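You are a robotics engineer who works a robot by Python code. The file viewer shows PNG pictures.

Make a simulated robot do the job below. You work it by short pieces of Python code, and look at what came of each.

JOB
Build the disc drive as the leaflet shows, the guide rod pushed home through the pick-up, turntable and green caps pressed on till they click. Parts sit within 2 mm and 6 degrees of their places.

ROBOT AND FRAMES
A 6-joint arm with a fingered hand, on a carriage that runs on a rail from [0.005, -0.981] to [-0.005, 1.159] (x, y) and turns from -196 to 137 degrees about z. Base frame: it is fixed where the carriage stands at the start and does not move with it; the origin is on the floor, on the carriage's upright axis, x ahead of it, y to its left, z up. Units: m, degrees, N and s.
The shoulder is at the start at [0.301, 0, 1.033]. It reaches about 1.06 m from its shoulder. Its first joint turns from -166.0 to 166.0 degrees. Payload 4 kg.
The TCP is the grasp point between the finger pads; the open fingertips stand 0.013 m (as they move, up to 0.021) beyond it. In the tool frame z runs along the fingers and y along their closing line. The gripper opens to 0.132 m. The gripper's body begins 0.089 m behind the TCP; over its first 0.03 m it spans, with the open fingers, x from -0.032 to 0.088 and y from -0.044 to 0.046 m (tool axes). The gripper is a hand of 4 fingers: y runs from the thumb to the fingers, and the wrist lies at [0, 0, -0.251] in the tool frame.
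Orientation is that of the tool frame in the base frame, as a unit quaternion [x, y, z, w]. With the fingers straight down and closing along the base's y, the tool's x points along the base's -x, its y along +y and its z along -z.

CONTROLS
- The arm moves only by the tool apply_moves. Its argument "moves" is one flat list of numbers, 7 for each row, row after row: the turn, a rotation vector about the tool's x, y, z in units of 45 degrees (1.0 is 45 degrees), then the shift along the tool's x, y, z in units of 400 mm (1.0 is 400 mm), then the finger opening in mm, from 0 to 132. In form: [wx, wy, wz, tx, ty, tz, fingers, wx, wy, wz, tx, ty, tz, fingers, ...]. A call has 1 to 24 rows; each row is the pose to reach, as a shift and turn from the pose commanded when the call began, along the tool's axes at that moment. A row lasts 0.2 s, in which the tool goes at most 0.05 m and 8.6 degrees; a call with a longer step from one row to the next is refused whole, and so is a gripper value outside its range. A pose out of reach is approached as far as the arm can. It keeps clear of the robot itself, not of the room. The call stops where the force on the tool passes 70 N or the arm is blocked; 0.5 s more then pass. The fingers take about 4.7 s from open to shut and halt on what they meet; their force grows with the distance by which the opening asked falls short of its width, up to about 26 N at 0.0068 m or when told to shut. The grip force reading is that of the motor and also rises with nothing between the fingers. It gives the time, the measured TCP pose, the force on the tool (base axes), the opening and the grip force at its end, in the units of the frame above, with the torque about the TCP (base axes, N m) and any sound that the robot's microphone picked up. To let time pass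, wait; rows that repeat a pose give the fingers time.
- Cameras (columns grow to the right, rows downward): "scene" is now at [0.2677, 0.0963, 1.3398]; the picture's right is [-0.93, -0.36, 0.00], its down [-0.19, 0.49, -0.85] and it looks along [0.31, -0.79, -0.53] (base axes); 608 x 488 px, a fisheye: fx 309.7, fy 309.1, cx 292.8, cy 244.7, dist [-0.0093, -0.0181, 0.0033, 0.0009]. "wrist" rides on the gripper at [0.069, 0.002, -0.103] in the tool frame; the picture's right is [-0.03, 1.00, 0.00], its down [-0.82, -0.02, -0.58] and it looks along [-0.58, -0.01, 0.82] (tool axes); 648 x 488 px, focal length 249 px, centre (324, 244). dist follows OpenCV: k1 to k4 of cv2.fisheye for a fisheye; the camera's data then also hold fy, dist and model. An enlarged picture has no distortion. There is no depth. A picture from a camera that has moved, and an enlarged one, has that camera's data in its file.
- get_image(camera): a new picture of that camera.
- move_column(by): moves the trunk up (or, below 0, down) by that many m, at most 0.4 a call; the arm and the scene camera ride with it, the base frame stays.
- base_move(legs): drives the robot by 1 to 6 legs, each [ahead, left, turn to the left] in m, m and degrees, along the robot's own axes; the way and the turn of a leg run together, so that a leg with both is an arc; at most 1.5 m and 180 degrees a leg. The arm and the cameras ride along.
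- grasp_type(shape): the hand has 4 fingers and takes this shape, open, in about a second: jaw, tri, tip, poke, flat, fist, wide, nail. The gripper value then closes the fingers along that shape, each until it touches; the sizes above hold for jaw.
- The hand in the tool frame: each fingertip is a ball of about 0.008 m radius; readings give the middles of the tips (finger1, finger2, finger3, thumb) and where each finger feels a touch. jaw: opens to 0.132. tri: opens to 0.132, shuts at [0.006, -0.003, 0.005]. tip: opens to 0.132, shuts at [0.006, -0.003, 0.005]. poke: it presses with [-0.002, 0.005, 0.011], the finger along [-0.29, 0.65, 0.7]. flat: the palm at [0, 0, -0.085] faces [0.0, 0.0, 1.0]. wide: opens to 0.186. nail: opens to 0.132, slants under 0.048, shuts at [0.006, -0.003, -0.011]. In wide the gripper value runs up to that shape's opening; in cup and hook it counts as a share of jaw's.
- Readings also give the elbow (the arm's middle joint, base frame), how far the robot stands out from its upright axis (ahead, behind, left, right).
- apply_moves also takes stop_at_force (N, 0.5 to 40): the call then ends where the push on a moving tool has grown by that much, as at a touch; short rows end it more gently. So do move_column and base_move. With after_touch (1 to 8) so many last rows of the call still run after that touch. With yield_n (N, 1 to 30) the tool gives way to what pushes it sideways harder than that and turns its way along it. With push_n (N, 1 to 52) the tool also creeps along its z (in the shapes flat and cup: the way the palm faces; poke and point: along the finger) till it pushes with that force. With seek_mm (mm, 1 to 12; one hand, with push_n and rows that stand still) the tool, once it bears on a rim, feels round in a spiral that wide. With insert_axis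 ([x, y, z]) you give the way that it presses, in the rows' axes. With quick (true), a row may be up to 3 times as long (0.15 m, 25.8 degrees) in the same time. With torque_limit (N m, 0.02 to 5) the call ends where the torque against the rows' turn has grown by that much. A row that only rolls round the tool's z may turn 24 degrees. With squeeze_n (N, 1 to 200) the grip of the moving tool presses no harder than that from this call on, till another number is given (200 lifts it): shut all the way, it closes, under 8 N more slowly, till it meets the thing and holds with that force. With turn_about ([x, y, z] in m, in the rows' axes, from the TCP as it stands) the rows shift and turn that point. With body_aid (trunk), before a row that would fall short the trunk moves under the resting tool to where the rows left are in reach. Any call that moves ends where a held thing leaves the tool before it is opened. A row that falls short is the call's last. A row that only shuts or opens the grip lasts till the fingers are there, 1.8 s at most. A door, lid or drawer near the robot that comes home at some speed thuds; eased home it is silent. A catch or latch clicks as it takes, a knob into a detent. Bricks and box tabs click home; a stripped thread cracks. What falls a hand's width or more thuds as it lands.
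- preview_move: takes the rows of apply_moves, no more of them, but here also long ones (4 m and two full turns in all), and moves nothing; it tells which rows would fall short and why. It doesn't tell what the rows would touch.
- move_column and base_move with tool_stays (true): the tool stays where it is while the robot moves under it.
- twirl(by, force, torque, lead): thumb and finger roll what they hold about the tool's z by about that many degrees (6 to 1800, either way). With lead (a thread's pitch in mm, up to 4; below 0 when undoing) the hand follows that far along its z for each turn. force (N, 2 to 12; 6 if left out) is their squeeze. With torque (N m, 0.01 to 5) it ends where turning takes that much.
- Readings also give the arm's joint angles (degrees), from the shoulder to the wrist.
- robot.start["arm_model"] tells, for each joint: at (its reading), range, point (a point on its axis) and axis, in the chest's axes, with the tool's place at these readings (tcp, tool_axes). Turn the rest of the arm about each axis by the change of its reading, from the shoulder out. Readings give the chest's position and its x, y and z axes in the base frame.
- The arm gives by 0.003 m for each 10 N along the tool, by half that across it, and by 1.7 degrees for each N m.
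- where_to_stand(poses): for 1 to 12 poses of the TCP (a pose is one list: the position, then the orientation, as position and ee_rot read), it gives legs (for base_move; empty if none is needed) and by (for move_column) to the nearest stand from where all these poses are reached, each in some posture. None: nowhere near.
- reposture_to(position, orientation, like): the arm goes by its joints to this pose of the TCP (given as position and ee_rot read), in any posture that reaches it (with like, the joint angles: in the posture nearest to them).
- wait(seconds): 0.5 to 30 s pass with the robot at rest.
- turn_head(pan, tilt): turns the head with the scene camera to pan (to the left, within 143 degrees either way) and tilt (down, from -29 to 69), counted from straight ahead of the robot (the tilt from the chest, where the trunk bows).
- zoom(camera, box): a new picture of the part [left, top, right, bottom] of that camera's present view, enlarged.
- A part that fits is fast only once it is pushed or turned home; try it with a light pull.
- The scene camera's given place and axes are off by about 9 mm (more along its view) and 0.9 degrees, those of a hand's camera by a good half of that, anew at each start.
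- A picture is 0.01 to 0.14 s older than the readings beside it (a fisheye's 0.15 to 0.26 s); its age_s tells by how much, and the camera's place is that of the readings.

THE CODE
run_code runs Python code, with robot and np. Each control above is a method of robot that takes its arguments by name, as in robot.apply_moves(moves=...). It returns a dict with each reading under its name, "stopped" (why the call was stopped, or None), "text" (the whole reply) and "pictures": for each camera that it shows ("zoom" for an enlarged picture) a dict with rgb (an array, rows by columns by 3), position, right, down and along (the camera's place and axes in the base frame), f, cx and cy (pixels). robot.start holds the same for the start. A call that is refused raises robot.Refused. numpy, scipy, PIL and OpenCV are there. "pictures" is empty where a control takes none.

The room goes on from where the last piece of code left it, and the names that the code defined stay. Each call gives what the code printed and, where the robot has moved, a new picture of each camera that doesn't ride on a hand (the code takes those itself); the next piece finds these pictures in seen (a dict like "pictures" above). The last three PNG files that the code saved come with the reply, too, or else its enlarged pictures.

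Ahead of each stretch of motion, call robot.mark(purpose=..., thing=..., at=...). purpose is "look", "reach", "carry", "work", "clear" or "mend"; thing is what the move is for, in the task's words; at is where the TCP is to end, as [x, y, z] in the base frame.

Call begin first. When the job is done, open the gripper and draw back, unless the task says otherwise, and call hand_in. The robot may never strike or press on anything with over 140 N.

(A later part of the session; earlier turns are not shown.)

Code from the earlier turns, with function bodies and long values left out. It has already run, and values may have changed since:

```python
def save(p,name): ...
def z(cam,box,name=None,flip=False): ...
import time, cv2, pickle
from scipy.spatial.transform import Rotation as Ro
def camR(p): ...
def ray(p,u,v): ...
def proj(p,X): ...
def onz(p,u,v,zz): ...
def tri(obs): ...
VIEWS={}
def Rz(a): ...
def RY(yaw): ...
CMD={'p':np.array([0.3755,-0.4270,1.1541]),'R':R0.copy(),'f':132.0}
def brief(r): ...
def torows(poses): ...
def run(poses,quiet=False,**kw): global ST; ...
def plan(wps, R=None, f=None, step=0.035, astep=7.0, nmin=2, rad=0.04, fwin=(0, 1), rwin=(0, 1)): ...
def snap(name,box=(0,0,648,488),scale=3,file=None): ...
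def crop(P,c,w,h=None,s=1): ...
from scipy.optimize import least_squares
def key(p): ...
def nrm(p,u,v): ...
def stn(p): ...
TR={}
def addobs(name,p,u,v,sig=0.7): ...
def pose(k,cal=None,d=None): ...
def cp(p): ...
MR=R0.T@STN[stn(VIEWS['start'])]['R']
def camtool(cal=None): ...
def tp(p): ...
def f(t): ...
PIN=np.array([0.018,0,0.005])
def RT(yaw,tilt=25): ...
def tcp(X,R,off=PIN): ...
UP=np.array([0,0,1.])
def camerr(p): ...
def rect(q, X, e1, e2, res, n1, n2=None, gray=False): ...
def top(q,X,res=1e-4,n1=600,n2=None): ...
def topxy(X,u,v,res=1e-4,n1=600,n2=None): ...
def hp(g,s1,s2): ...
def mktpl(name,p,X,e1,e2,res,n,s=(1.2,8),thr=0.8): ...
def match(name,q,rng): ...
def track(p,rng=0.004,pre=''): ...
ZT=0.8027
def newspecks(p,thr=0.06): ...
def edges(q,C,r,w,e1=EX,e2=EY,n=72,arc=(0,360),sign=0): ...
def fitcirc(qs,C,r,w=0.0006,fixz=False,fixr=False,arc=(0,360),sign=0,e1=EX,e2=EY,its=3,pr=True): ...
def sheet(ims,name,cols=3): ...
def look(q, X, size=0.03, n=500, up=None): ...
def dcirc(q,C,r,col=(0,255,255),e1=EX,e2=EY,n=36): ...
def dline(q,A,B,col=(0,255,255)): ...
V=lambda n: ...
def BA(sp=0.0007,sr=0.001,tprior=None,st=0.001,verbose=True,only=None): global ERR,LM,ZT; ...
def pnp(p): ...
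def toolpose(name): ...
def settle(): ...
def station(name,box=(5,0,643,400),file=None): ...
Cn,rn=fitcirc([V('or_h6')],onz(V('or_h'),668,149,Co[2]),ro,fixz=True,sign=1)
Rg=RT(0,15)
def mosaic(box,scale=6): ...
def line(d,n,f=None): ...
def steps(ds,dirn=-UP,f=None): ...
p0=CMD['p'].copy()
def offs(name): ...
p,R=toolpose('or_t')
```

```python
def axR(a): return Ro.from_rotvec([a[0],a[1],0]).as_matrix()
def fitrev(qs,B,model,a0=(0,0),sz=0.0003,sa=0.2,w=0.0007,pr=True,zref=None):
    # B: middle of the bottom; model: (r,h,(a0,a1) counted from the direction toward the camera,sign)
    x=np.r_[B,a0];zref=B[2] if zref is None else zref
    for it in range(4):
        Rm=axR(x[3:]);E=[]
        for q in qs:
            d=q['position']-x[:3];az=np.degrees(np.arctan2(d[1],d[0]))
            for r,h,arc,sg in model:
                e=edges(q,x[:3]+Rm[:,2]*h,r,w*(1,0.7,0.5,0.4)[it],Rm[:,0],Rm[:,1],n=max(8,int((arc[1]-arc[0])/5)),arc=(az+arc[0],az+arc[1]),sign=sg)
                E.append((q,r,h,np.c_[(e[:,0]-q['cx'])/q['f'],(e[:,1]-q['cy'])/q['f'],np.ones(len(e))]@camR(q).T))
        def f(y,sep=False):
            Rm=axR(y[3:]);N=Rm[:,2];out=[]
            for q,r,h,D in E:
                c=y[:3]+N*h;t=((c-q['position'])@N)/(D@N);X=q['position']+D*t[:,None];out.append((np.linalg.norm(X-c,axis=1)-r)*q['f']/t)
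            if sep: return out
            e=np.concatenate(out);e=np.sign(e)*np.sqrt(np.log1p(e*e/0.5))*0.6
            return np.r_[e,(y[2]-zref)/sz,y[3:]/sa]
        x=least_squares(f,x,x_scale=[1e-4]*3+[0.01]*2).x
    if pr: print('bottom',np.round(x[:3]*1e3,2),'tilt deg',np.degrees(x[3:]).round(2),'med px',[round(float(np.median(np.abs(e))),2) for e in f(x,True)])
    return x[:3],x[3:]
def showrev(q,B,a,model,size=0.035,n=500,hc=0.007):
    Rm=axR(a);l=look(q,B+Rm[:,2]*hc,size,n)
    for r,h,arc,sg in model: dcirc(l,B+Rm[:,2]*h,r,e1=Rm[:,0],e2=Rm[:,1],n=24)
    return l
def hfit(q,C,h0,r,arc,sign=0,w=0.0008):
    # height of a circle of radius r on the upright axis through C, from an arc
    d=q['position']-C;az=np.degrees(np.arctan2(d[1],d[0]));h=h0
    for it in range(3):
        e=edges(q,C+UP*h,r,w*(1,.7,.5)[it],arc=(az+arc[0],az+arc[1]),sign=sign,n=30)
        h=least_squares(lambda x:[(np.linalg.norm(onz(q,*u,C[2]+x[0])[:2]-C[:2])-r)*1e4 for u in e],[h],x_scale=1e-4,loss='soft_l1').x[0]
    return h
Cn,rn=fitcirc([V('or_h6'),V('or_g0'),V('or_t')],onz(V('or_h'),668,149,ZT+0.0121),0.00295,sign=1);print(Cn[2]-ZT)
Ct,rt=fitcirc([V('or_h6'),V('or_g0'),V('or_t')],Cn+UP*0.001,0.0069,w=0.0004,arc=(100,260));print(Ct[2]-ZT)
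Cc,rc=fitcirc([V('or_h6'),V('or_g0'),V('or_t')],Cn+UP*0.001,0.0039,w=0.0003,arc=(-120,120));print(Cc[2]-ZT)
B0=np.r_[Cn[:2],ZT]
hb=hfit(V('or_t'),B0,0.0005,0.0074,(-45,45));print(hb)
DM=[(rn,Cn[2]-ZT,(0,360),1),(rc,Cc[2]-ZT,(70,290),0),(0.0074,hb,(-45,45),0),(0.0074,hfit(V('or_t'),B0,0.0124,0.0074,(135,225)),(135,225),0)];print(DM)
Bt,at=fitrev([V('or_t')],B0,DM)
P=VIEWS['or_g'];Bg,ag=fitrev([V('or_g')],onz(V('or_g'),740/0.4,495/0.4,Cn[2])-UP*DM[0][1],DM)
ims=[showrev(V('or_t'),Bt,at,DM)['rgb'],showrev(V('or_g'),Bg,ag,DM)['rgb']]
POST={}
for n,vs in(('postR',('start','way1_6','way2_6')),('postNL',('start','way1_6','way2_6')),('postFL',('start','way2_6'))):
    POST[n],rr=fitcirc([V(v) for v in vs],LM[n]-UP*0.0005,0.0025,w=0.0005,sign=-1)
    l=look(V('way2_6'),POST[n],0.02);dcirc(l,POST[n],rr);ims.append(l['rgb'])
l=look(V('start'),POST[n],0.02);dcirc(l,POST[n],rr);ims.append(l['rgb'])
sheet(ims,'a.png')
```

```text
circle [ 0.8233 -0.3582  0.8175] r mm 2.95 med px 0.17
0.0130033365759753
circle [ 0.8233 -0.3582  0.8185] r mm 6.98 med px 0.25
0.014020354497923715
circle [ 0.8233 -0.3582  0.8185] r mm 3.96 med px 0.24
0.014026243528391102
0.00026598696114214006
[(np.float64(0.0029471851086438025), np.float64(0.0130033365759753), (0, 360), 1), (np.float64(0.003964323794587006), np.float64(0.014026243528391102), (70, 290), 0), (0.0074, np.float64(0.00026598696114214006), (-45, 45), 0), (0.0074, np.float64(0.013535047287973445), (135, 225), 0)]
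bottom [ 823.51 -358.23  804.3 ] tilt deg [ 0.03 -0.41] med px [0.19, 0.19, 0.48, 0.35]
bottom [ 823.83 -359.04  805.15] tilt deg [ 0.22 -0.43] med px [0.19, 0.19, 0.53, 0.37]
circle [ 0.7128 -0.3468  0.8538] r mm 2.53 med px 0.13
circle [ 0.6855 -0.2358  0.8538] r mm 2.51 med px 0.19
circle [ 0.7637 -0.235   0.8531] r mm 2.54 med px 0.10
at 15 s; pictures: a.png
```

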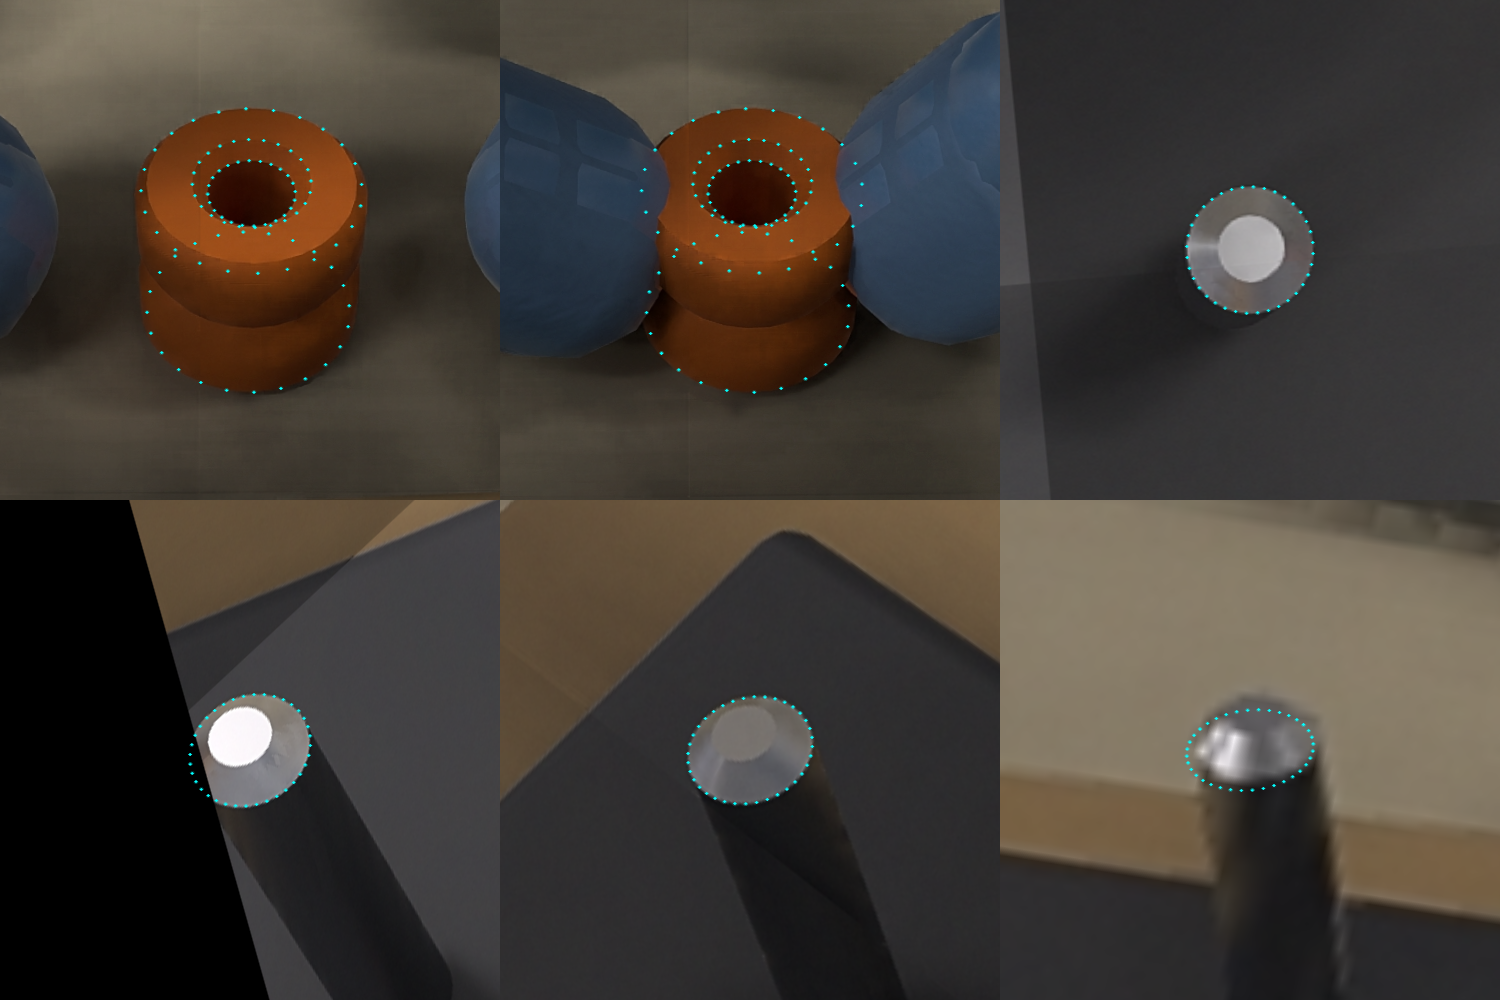

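```python
def inhand(name,X):
    p,R=toolpose(name);return R.T@(np.array(X)-p)
OFF=inhand('or_g',Bg);print(OFF);E0=np.array([-0.0003,-0.0004,-0.0003])
ZP=0.8550
T=np.r_[POST['postR'][:2],ZP]
robot.mark(purpose='carry',thing='orange damper',at=tcp(np.r_[T[:2],0.8305],Rg,OFF).tolist())
r=run(plan([CMD['p']+UP*0.068,tcp(T+UP*0.02,Rg,OFF)-E0,tcp(T+UP*0.004,Rg,OFF)-E0],step=0.024,rad=0.03))
q=station('or_p',file='a.png')
p,R=toolpose('or_p');Bp=p+R@OFF;print(Bp)
Bh,ah=fitrev([q],Bp,DM);print((Bh-T)*1e3)
l=showrev(q,Bh,ah,DM,0.06,900,-0.008)
for h in(0.8538,0.842,0.8305): dcirc(l,np.r_[T[:2],h],0.0025,(255,255,0),n=16)
save(l,'b.png')
```

```text
[ 0.0216 -0.0003  0.0133]
t 17.6 pos [0.7308, -0.3467, 0.8748] err(mm) [ 0.3 -0.6 -2.9] rot err [ 0.1  -0.17  0.13] F [-0.2, -0.5, -0.4] T [0.01, -0.03, 0.0] open 0.0049 gf 9.9 stopped None
    fingertips: [[0.0183, 0.0121, 0.0048], [-0.0179, 0.0051, 0.0063], [-0.0181, -0.0052, 0.0056], [0.0184, -0.0131, 0.0045]]
    touch: [[0.0181, 0.0071, 0.0048], -, -, [0.0188, -0.0069, 0.0046]]
    joint angles: [43.7, 28.4, 0.0, 113.0, 21.7, 29.4, -151.9]
    joints allow a turn about the tool's z of: [320.0, -20.0]
or_p {'tb': 16, 'lf': 52} n 66 out 0 med 0.28 d [-0.02 -0.05 -0.  ] [-0.6 -0.3  1.4] | tcp-cmd mm [-1.18 -0.65 -1.75] rot [ 0.07 -0.1   0.06]
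[ 0.712  -0.347   0.8575]
bottom [ 711.85 -346.92  857.67] tilt deg [ 0.37 -0.32] med px [0.16, 0.2, 0.45, 0.46]
[-0.9925 -0.1709  2.6663]
at 18 s; pictures: scene, a.png, b.png
```

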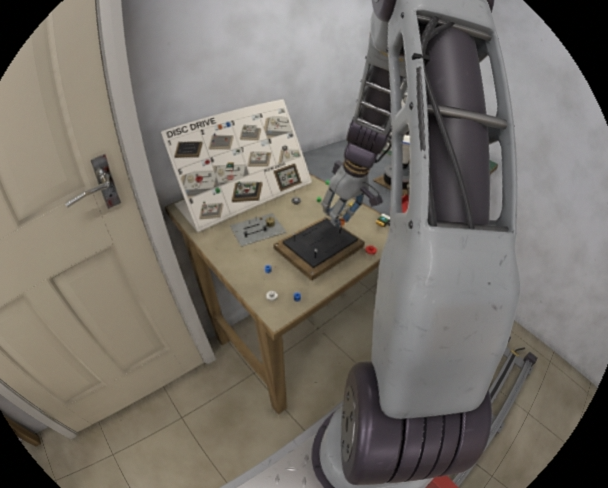

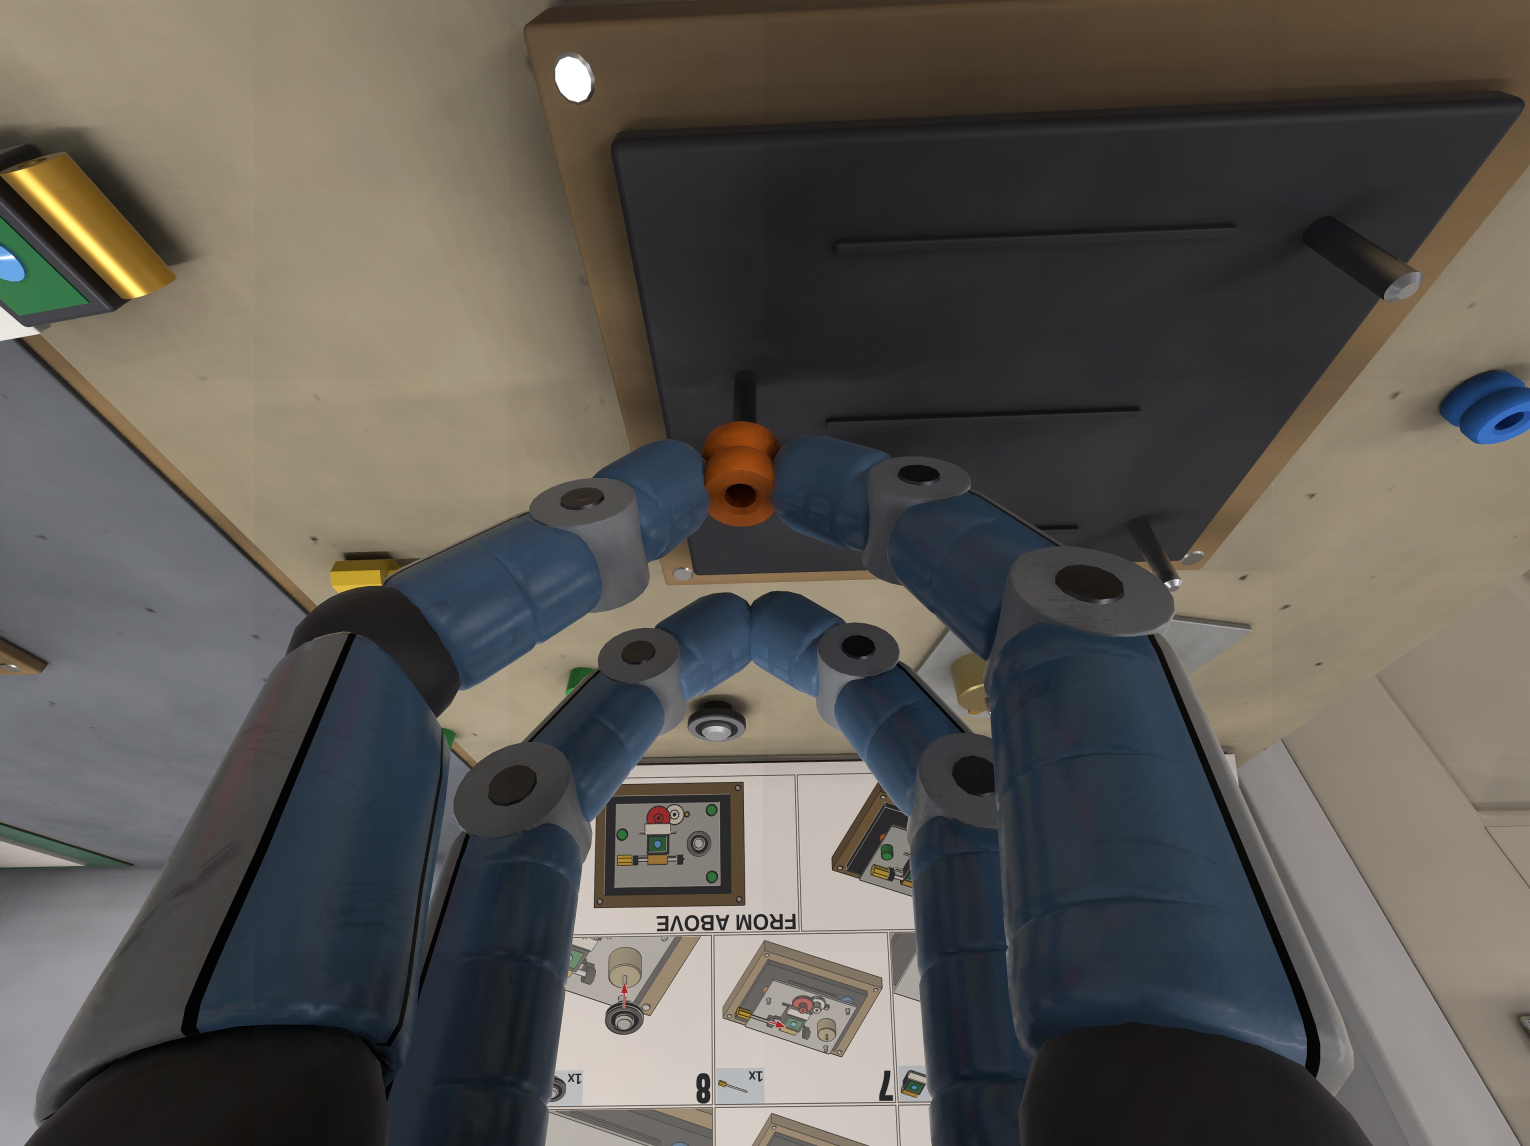

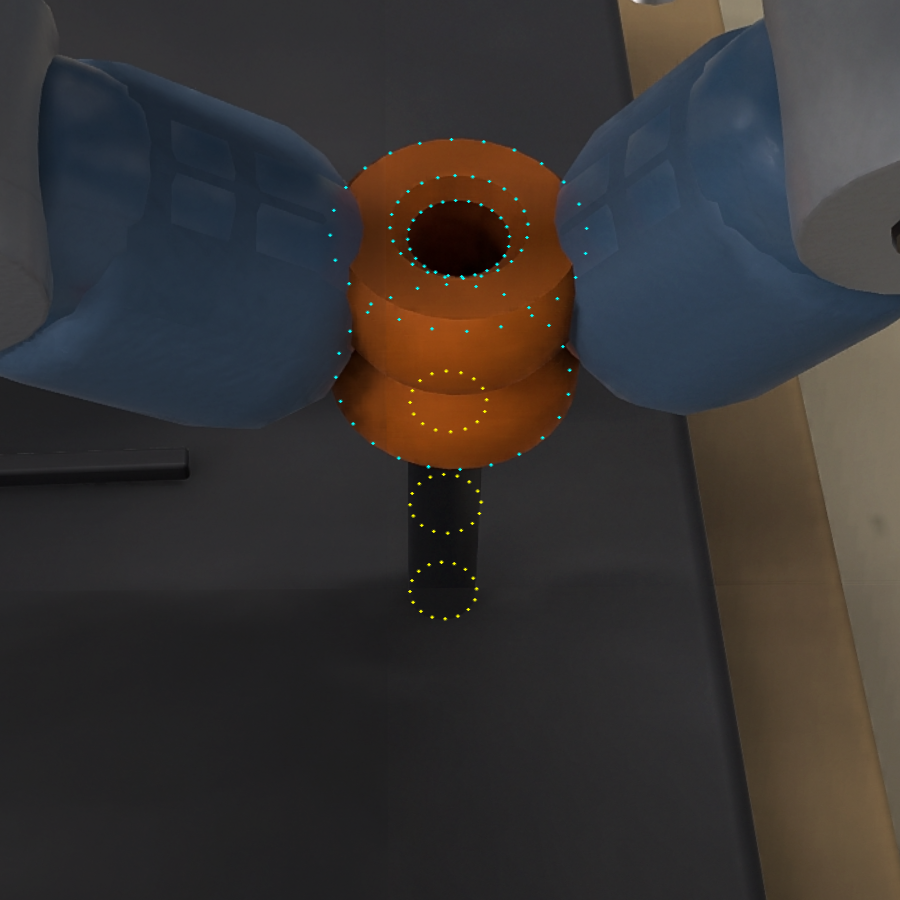

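```python
def descend(dxy,ds,dirn=-UP,R=None,**kw):
    global P0,DIRN
    P0=CMD['p']+np.r_[dxy,0][:3]*1e-3;DIRN=np.array(dirn,float);R=CMD['R'] if R is None else R
    r=run([(P0+DIRN*d*1e-3,R,CMD['f']) for d in np.cumsum(ds)],**kw)
    if CMD.get('unsure'): CMD['p']=P0+DIRN*((np.array(r['position'])-E0-P0)@DIRN)
    return r
def sync(name):
    if CMD.pop('unsure',None):
        p,R=toolpose(name);CMD['p']=P0+DIRN*((p-E0-P0)@DIRN)
r=descend([0.7,0.1],[0.7,1.3,1.5,1.5,2,3,3.5,3.5,3,2,1.5,1,1,1,1,1,1],stop_at_force=4)
q=station('or_s',file='a.png');sync('or_s')
p,R=toolpose('or_s');Bp=p+R@OFF;print(Bp)
Bh,ah=fitrev([q],Bp,DM);print((Bh-T)*1e3)
l=showrev(q,Bh,ah,DM,0.05,700,0.008);save(l,'b.png')
```

```text
t 21.8 pos [0.732, -0.3456, 0.8475] err(mm) [0. 0. 0.] rot err [ 0.11 -0.17  0.01] F [-1.5, -0.2, -0.7] T [0.01, 0.01, -0.02] open 0.0049 gf 10.0 stopped stopped in row 17: the force on the tool changed by as much as was asked; the commanded pose now lies on the row's line, as far along as the tool got
    fingertips: [[0.0183, 0.0121, 0.0048], [-0.0179, 0.0051, 0.0063], [-0.0181, -0.0052, 0.0056], [0.0184, -0.0131, 0.0045]]
    touch: [[0.018, 0.0068, 0.0053], -, -, [0.0189, -0.0086, 0.0056]]
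    joint angles: [43.5, 31.2, 0.0, 113.6, 24.1, 26.2, -154.4]
    joints allow a turn about the tool's z of: [320.0, -20.0]
    stopped in row 17: the force on the tool changed by as much as was asked; the commanded pose now lies on the row's line, as far along as the tool got
or_s {'tb': 10, 'lf': 38} n 48 out 0 med 0.27 d [ 0.   -0.05 -0.08] [-0.3 -0.   0.4] | tcp-cmd mm [-0.05 -0.21  0.69] rot [ 0.05 -0.07  0.06]
[ 0.7138 -0.3465  0.83  ]
bottom [ 713.57 -346.45  830.46] tilt deg [ 0.36 -1.2 ] med px [0.66, 0.71, 0.54, 0.45]
[  0.725    0.2991 -24.5361]
at 22 s; pictures: scene, a.png, b.png
```

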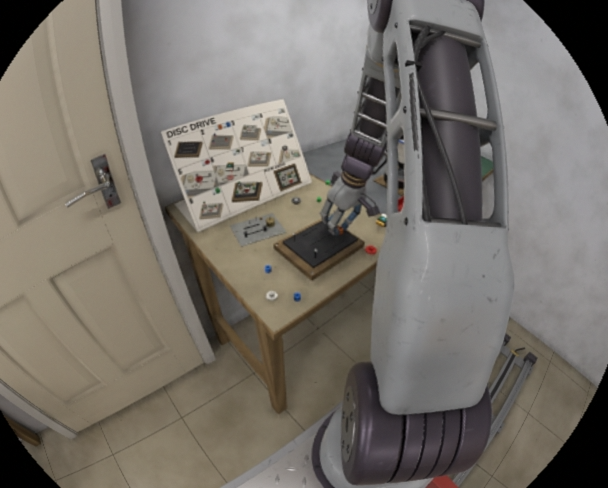

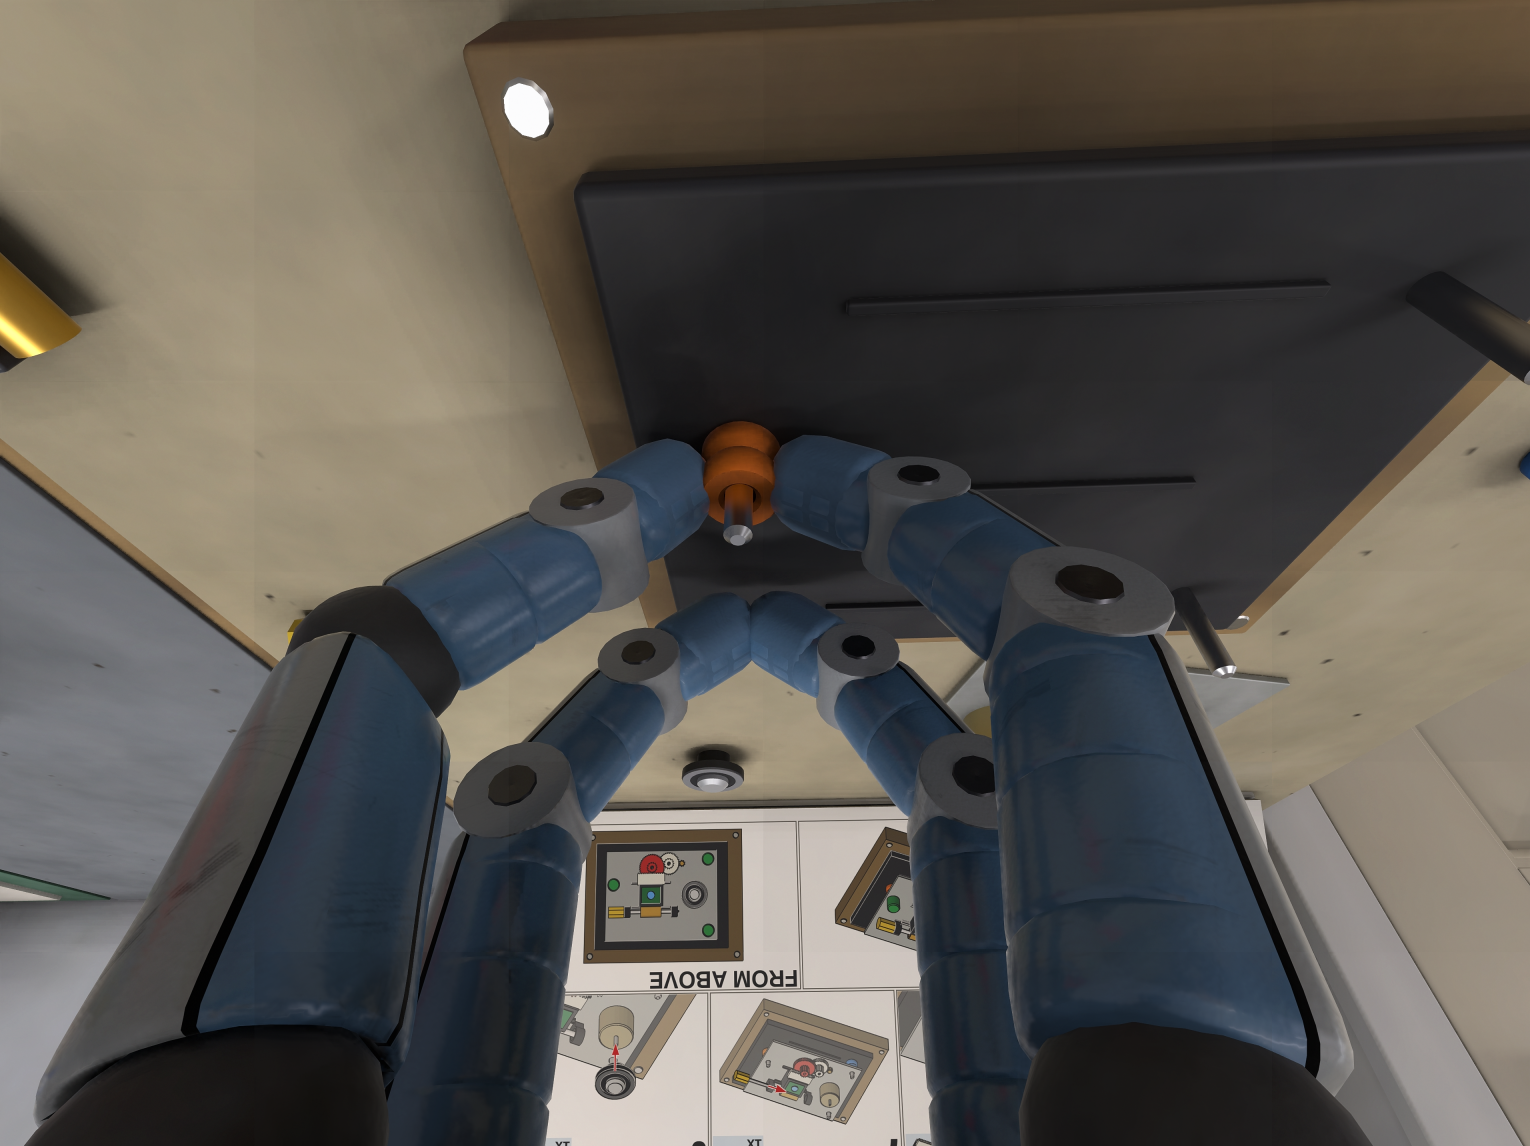

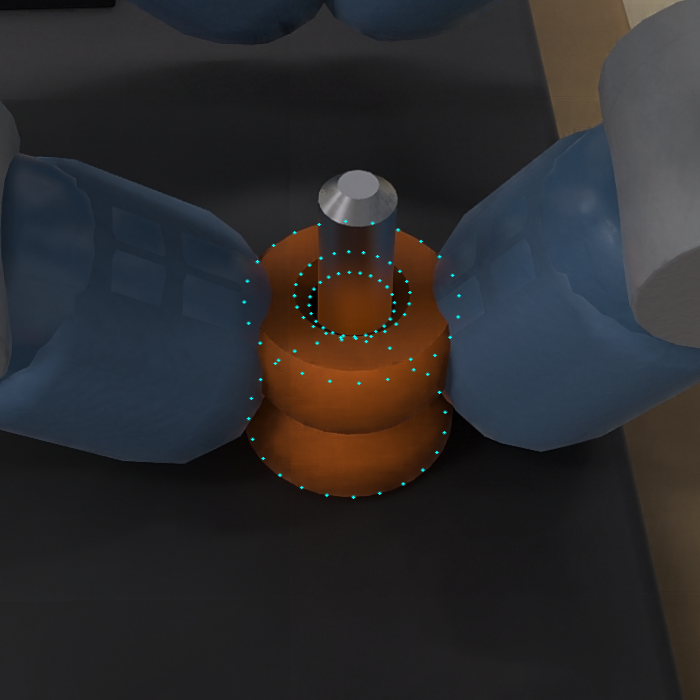

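```python
def circobs(name,vs,C,r,**kw):
    for v in vs:
        c,_=fitcirc([V(v)],C,r,fixz=True,fixr=True,pr=False,**kw);addobs(name,VIEWS[v],*proj(V(v),c),sig=0.8)
for n,vs in(('postR',('way1_6','way2_6','or_s')),('postNL',('way1_6','way2_6','or_p')),('postFL',('way2_6','or_p','or_s'))):
    TR.pop(n);circobs(n,vs,np.r_[POST[n][:2],0.8537],0.0025,w=0.0006)
for n in('scrFR','scrFL','scrNR','scrNL','blue1'): TR.pop(n)
BA(st=0.0004)
for n in POST: POST[n]=LM[n];print(n,LM[n],ERR[n])
B1,_=fitcirc([V('way1_6'),V('way2_6')],onz(V('way2'),1792.5,337.5,ZT+0.013),0.00295,sign=1)
B2,_=fitcirc([V('way1_6')],onz(V('way1'),1648,331,ZT+0.013),0.00295,sign=1,fixz=True)
def prev(p,R):
    print(robot.preview_move(moves=torows([(p,R,CMD['f'])]))['text'])
Rg=RT(0,15);G=np.r_[B1[:2],ZT+0.0100]
prev(tcp(G,Rg),Rg)
for t in(15,10): prev(tcp(np.r_[B2[:2],ZT+0.01],RT(0,t)),RT(0,t))
def release(f,thing,up=0.04):
    robot.mark(purpose='clear',thing=thing,at=(CMD['p']+UP*up).tolist());return run([(CMD['p'],CMD['R'],f)],quiet=True)
release(27,'orange damper')
robot.mark(purpose='reach',thing='blue damper',at=tcp(G,Rg).tolist())
r=run(plan([CMD['p']+UP*0.045,tcp(np.r_[G[:2],0.885],Rg),tcp(G+UP*0.02,Rg)-E0],step=0.03,rad=0.025))
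q=station('b1_h',file='a.png')
Bh,ah=fitrev([q],np.r_[B1[:2],ZT],DM)
```

```text
cost 90.1 nobs 490 med 0.29 r deg [-0.4944 -0.3134  0.3832] +- [0.0386 0.0597 0.0602] t(tool) mm [0.0598 4.5006 4.4536] +- [0.4    0.394  0.3892] ZT 0.80435
  st 0 96 [-0.033  0.012  0.026] [-0.35  0.22 -0.7 ]
  st 2 74 [-0.015  0.034  0.098] [ 0.71  0.86 -0.41]
  st 3 46 [-0.022 -0.041 -0.051] [ 0.54 -1.25  0.95]
  st 4 58 [-0.028 -0.019  0.021] [-0.29 -0.1  -0.1 ]
  st 5 36 [ 0.086 -0.055 -0.034] [0.34 0.09 0.19]
  st 6 33 [0.042 0.085 0.049] [-0.2   0.32 -0.56]
  st 7 27 [ 0.027  0.089 -0.048] [-0.02  0.27 -0.85]
  st 8 70 [-0.013 -0.052  0.023] [-0.49 -0.36  1.23]
  st 9 50 [ 0.    -0.054 -0.065] [-0.23 -0.04  0.25]
postR [ 0.713  -0.3467  0.8538] 0.4042171129681421
postNL [ 0.6856 -0.2358  0.8538] 0.8573405722477665
postFL [ 0.7636 -0.2356  0.8538] 0.9508876698552384
circle [ 0.7414 -0.1393  0.8174] r mm 2.94 med px 0.08
circle [ 0.6337 -0.1379  0.8174] r mm 2.93 med px 0.08
every row is in reach
fingertips at the last pose, as now bent (base frame): [[0.742, -0.127, 0.813], [0.777, -0.134, 0.821], [0.777, -0.144, 0.821], [0.742, -0.152, 0.813]]
would fall short: row 1 (row 1: joint 6 at its end (1 is at the shoulder); short by 0.022 m and 1.0 degrees; another posture of the arm reaches the last pose; with body_aid the robot looks for a place from which the rows are in reach)
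fingertips at the last pose, as now bent (base frame): [[0.634, -0.126, 0.813], [0.669, -0.133, 0.821], [0.669, -0.143, 0.821], [0.634, -0.151, 0.813]]
every row is in reach
fingertips at the last pose, as now bent (base frame): [[0.634, -0.126, 0.813], [0.67, -0.133, 0.818], [0.67, -0.143, 0.818], [0.634, -0.151, 0.813]]
t 26.5 pos [0.7587, -0.1392, 0.8432] err(mm) [ 0.9 -0.3 -0.9] rot err [ 0.11 -0.17  0.01] F [-0.2, 0.6, 0.2] T [0.01, -0.03, -0.02] open 0.0276 gf 0.2 stopped None
    fingertips: [[0.0186, 0.0219, 0.0052], [-0.0186, 0.0205, 0.005], [-0.0179, -0.0207, 0.0049], [0.0177, -0.0227, 0.0049]]
    joint angles: [19.5, 24.1, 0.0, 129.1, 22.3, 13.6, -130.6]
    joints allow a turn about the tool's z of: [300.0, -40.0]
b1_h {'tb': 15, 'lf': 21} n 23 out 0 med 0.89 d [-0.02  0.07 -0.08] [ 0.1  0.3 -0. ] | tcp-cmd mm [-0.15  0.58 -0.02] rot [ 0.06 -0.05  0.08]
bottom [ 741.39 -139.24  804.45] tilt deg [0.05 0.16] med px [0.14, 0.18, 0.33, 0.24]
at 27 s; pictures: scene, a.png
```

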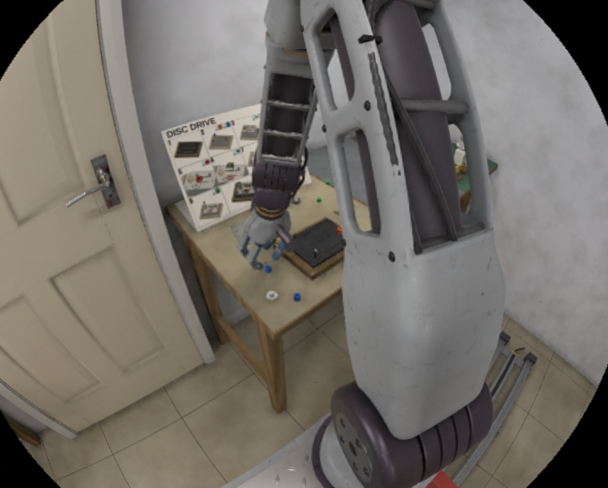

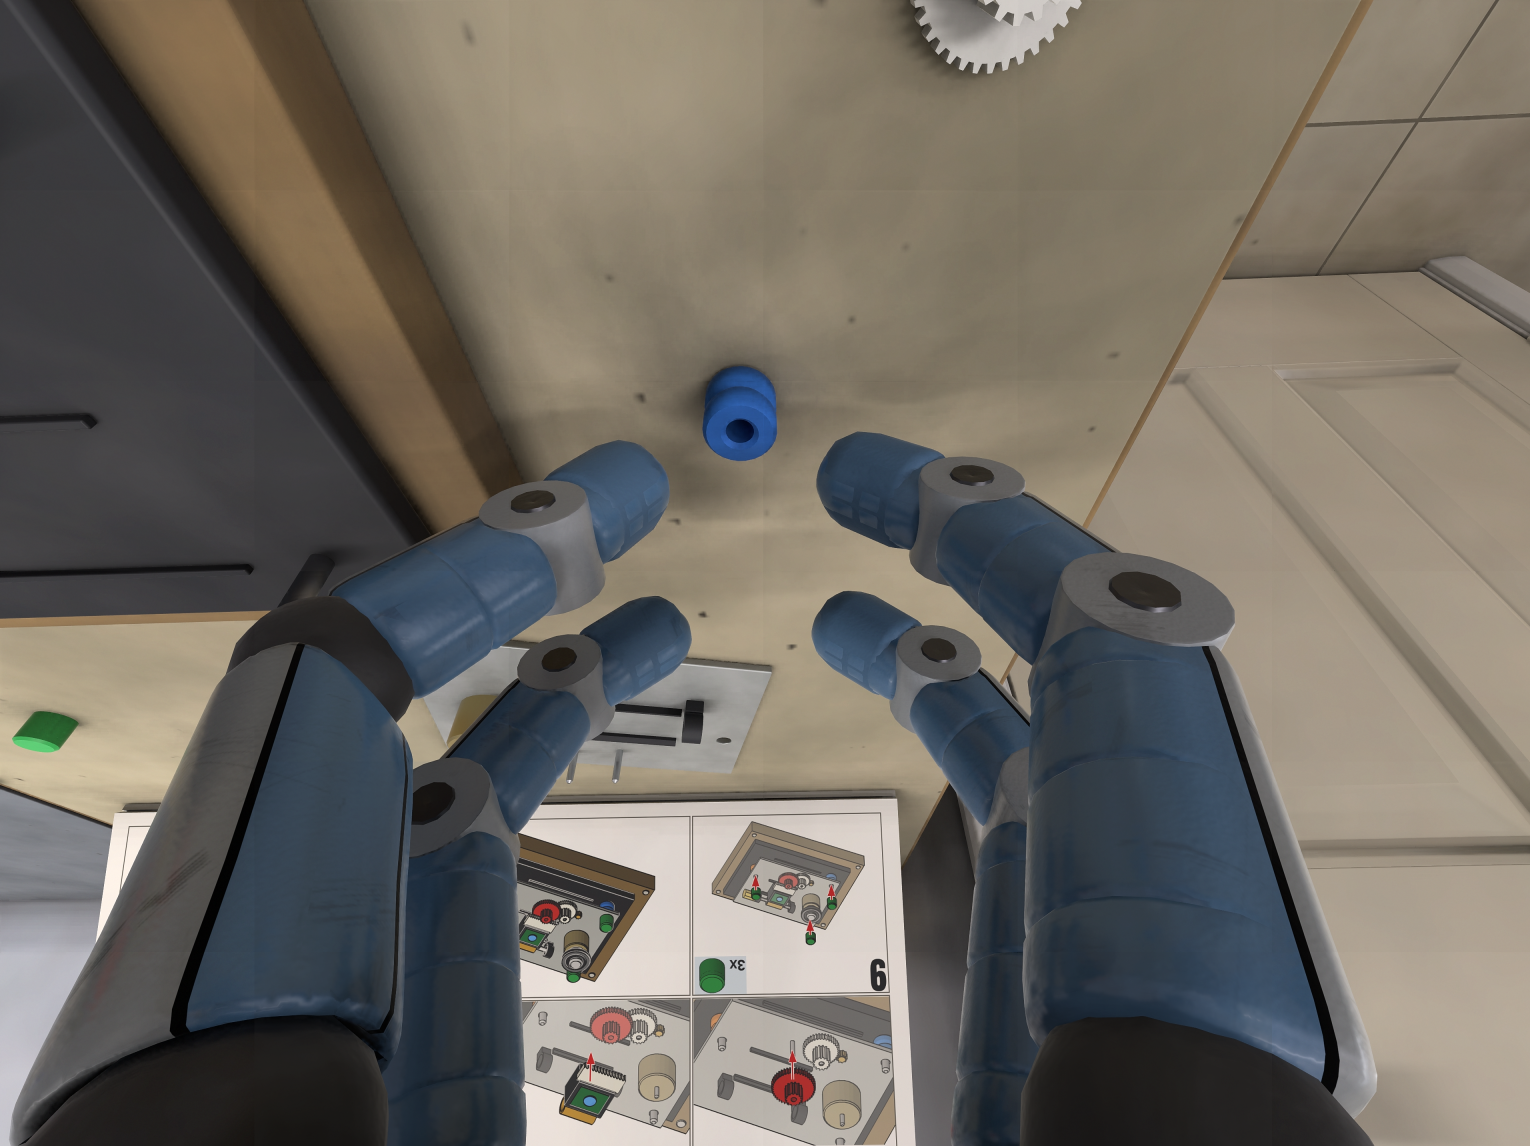

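```python
E0=np.array([-0.0001,0.0002,-0.0002])
r=run(plan([tcp(np.r_[Bh[:2],ZT+0.0098],Rg)-E0],f=24,step=0.007)+[(tcp(np.r_[Bh[:2],ZT+0.0098],Rg)-E0,Rg,0)],squeeze_n=10)
q=station('b1_g');Bg,ag=fitrev([q],Bh+[0,-0.0003,0.0003],DM,w=0.001)
OFF=inhand('b1_g',Bg);print(OFF)
save(showrev(q,Bg,ag,DM),'a.png')
assert abs(r['fingertips'][0][1]-0.0125)<0.002 and np.abs(ag).max()<0.05
def hoverfit(name,T,model,file='b.png',rpost=0.0025,hs=(-0.0012,-0.013,-0.0248),size=0.06):
    q=station(name);p,R=toolpose(name);Bp=p+R@OFF;print('pred',Bp)
    Bh,ah=fitrev([q],Bp,model);print('to target mm',(Bh-T)*1e3)
    l=showrev(q,Bh,ah,model,size,800,-0.004)
    for h in hs: dcirc(l,T+UP*h,rpost,(255,255,0),n=16)
    save(l,file);return Bh,ah
T=np.r_[POST['postFL'][:2],ZP]
robot.mark(purpose='carry',thing='blue damper',at=tcp(np.r_[T[:2],0.8303],Rg,OFF).tolist())
r=run(plan([CMD['p']+UP*0.07,tcp(T+UP*0.022,Rg,OFF)-E0,tcp(T+UP*0.005,Rg,OFF)-E0],step=0.02,rad=0.03))
Bh,ah=hoverfit('b1_p',T,DM)
```

```text
t 29.3 pos [0.7571, -0.1384, 0.8217] err(mm) [-0.5  1.  -2.1] rot err [ 0.1  -0.17  0.13] F [0.3, 0.5, -0.1] T [0.02, 0.0, -0.01] open 0.0039 gf 4.8 stopped None
    fingertips: [[0.0182, 0.0136, 0.0061], [-0.0174, 0.0064, 0.0038], [-0.0178, -0.0058, 0.0042], [0.0177, -0.0107, 0.0063]]
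    touch: [[0.0172, 0.0082, 0.0052], -, -, [0.0167, -0.0065, 0.006]]
    joint angles: [19.7, 26.8, 0.0, 129.5, 28.6, 10.8, -137.3]
    joints allow a turn about the tool's z of: [310.0, -40.0]
b1_g {'tb': 10, 'lf': 16} n 18 out 0 med 1.54 d [0.05 0.11 0.04] [-0.3 -1.   0.6] | tcp-cmd mm [-1.07  0.17 -0.39] rot [0.07 0.   0.13]
bottom [ 743.91 -138.71  804.69] tilt deg [  4.87 -12.47] med px [2.27, 2.52, 1.13, 2.8]
[0.017  0.0006 0.0149]
Traceback (most recent call last):
  File "code28", line 6, in <module>
    assert abs(r['fingertips'][0][1]-0.0125)<0.002 and np.abs(ag).max()<0.05
           ^^^^^^^^^^^^^^^^^^^^^^^^^^^^^^^^^^^^^^^^^^^^^^^^^^^^^^^^^^^^^^^^^
AssertionError
at 29 s; pictures: scene, a.png
```

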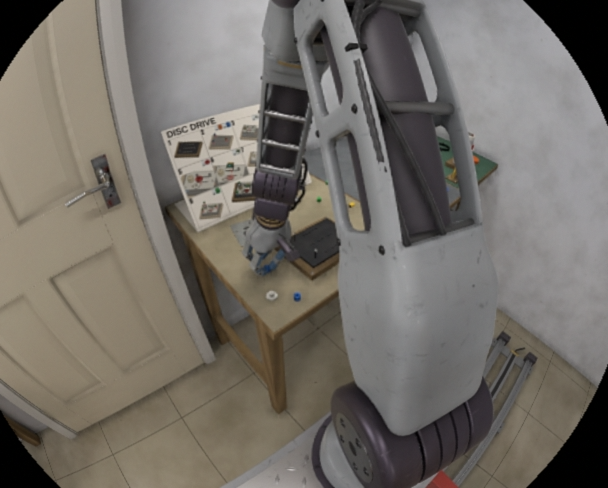

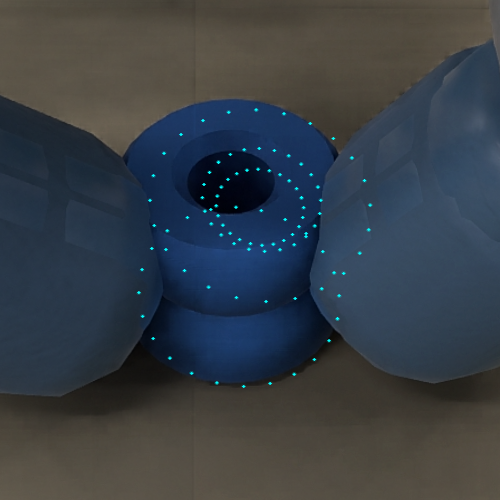

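```python
l=showrev(q,Bg,ag,DM)
Bg,ag=fitrev([q],onz(l,231,183,ZT+0.0133)-UP*0.013,DM,w=0.0007,sz=0.0006)
OFF=inhand('b1_g',Bg);print(OFF);p,R=toolpose('b1_g');print('pinch',p+R@PIN)
save(showrev(q,Bg,ag,DM,0.045,800),'a.png')
save(cv2.resize(q['rgb'],None,fx=0.4,fy=0.4,interpolation=cv2.INTER_AREA),'b.png')
```

```text
bottom [ 743.05 -138.21  804.84] tilt deg [-1.18 -0.18] med px [0.18, 0.36, 0.35, 0.44]
[0.0178 0.0011 0.0145]
pinch [ 0.7404 -0.1393  0.814 ]
at 29 s; pictures: a.png, b.png
```

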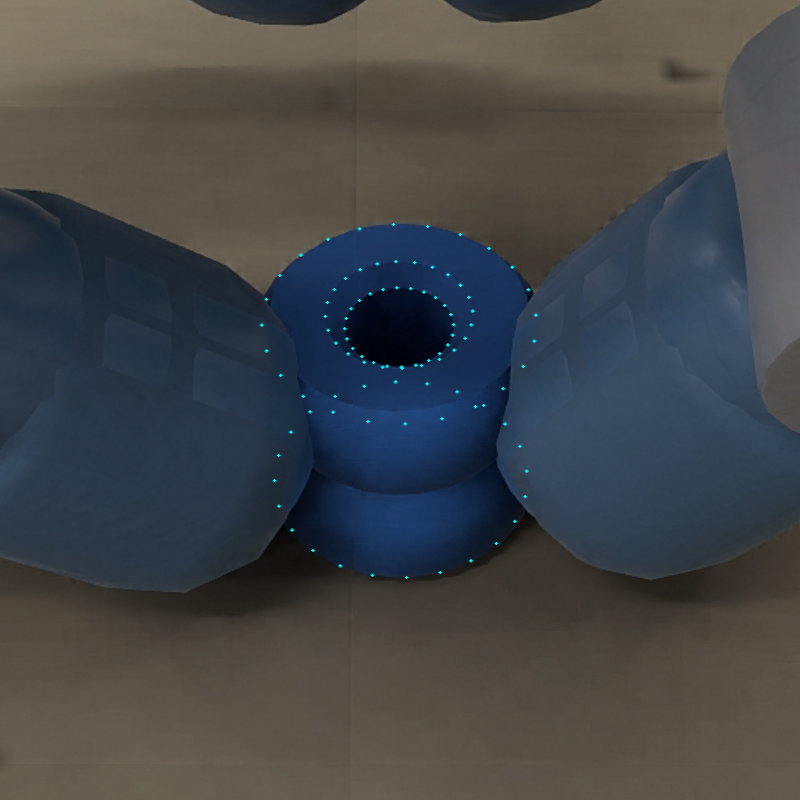

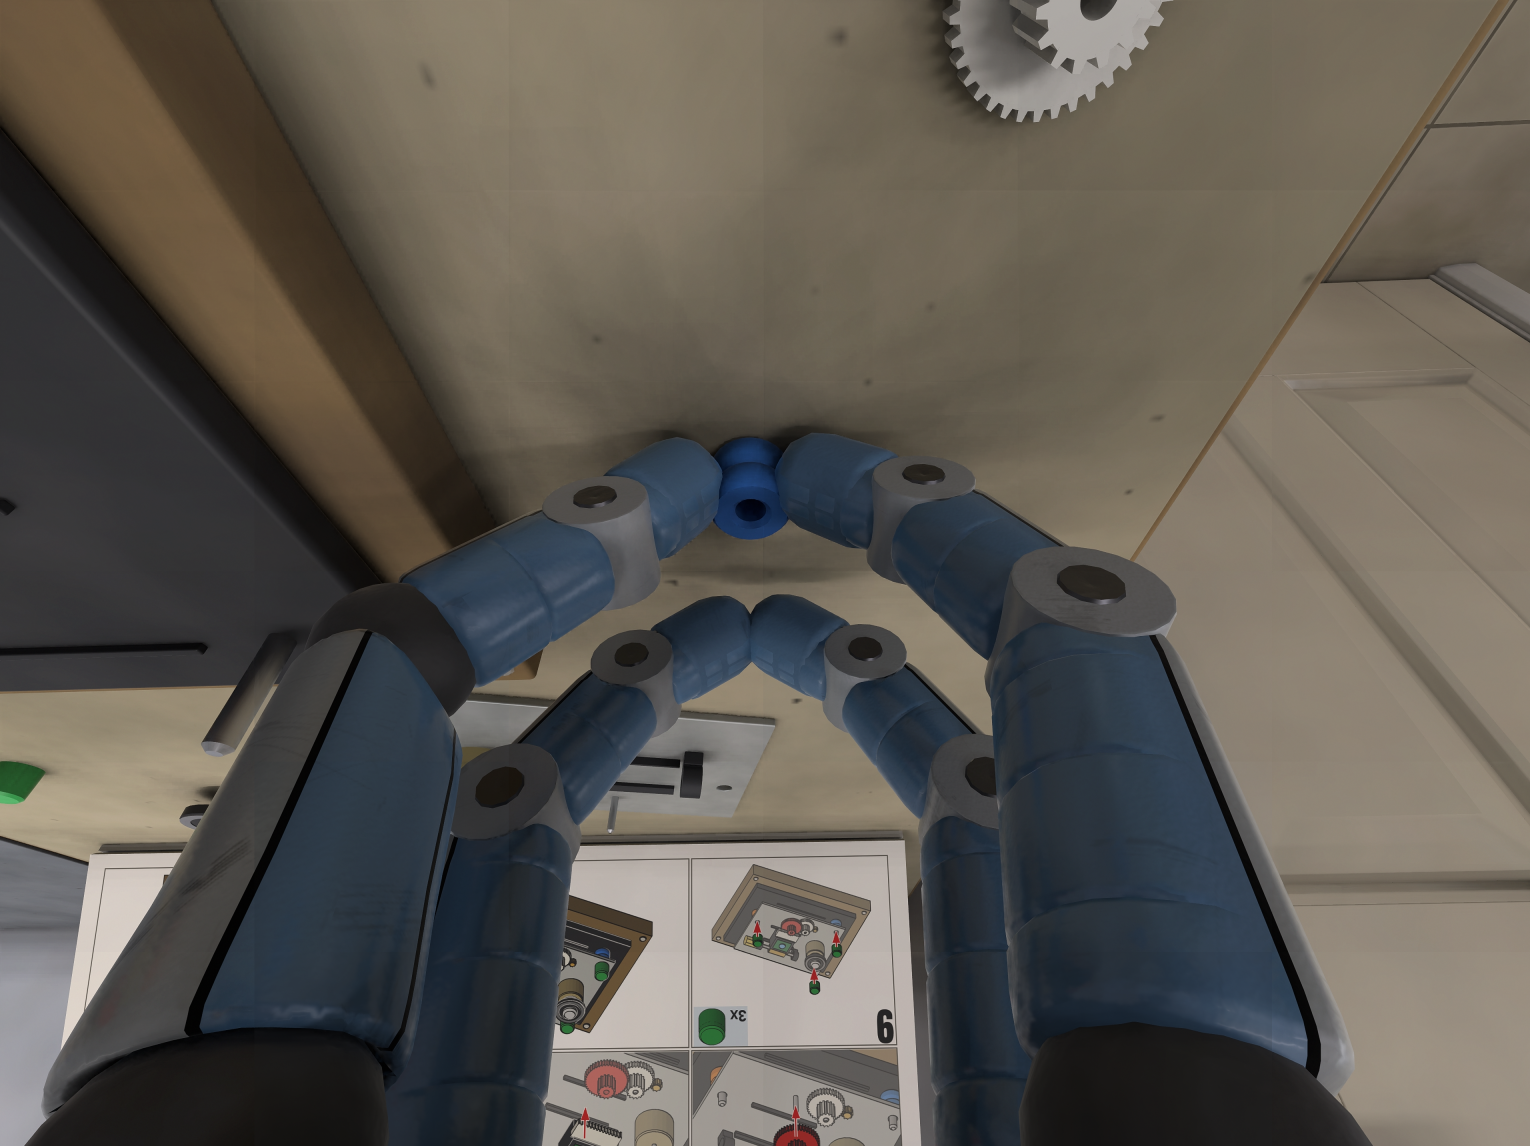

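```python
def hoverfit(name,T,model,file='b.png',rpost=0.0025,hs=(-0.0012,-0.013,-0.0248),size=0.06,a0=(0,0)):
    q=station(name);p,R=toolpose(name);Bp=p+R@OFF;print('pred',Bp)
    Bh,ah=fitrev([q],Bp,model,a0=a0);print('to target mm',(Bh-T)*1e3)
    l=showrev(q,Bh,ah,model,size,800,-0.004)
    for h in hs: dcirc(l,T+UP*h,rpost,(255,255,0),n=16)
    save(l,file);return Bh,ah
def handpic(): 
    settle();return robot.zoom(camera='wrist',box=[262,165,370,246.33])['pictures']['zoom']['rgb']
def slip(a,b,box=(270,170,380,330)):
    A=a[box[1]:box[3],box[0]:box[2]].astype(np.float32).mean(2);m=40
    Bm=b[box[1]-m:box[3]+m,box[0]-m:box[2]+m].astype(np.float32).mean(2)
    c=cv2.matchTemplate(Bm,A,cv2.TM_CCOEFF_NORMED);j,i=np.unravel_index(c.argmax(),c.shape);return i-m,j-m,round(float(c.max()),2)
T=np.r_[POST['postFL'][:2],ZP]
robot.mark(purpose='carry',thing='blue damper',at=tcp(np.r_[T[:2],0.8303],Rg,OFF).tolist())
h0=handpic()
r=run(plan([CMD['p']+UP*0.012],step=0.007))
h1=handpic();s=slip(h0,h1,(280,200,370,360));print(s);sheet([h0,h1],'a.png',2)
if max(abs(s[0]),abs(s[1]))<=3:
    r=run(plan([CMD['p']+UP*0.058,tcp(T+UP*0.022,Rg,OFF)-E0,tcp(T+UP*0.005,Rg,OFF)-E0],step=0.02,rad=0.03))
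    Bh,ah=hoverfit('b1_p',T,DM)
```

```text
t 30.3 pos [0.7573, -0.1393, 0.8355] err(mm) [-0.3  0.1 -0.3] rot err [ 0.11 -0.17  0.01] F [-1.3, -0.2, -0.1] T [0.02, 0.01, 0.04] open 0.0036 gf 4.6 stopped None
    fingertips: [[0.0182, 0.0136, 0.0061], [-0.0176, 0.0062, 0.0051], [-0.0184, -0.0063, 0.0052], [0.0177, -0.0107, 0.0063]]
    touch: [[0.0153, 0.0086, 0.0058], -, -, [0.016, -0.0054, 0.0065]]
    joint angles: [19.7, 25.1, 0.0, 129.2, 24.4, 12.6, -133.0]
    joints allow a turn about the tool's z of: [300.0, -40.0]
(np.int64(-1), np.int64(-3), 0.96)
t 32.9 pos [0.779, -0.2368, 0.8779] err(mm) [ 1.8  0.  -0.9] rot err [ 0.11 -0.17  0.01] F [0.4, -0.2, -1.5] T [0.02, -0.04, -0.01] open 0.0036 gf 4.3 stopped None
    fingertips: [[0.0182, 0.0136, 0.0061], [-0.0176, 0.0062, 0.0051], [-0.0184, -0.0063, 0.0052], [0.0177, -0.0107, 0.0063]]
    touch: [[0.0161, 0.0077, 0.0065], -, -, [0.0152, -0.0057, 0.0063]]
    joint angles: [29.9, 25.5, 0.0, 117.9, 18.5, 24.7, -136.0]
    joints allow a turn about the tool's z of: [310.0, -30.0]
b1_p {'tb': 23, 'lf': 35} n 36 out 0 med 0.59 d [ 0.02 -0.04  0.06] [ 0.1 -0.1  0.4] | tcp-cmd mm [ 0.98 -0.09 -0.72] rot [ 0.06 -0.1   0.07]
pred [ 0.7647 -0.2359  0.8595]
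bottom [ 764.65 -235.77  859.2 ] tilt deg [-0.34 -0.07] med px [0.18, 0.36, 0.59, 0.26]
to target mm [ 1.0628 -0.2024  4.2014]
at 33 s; pictures: scene, a.png, b.png
```

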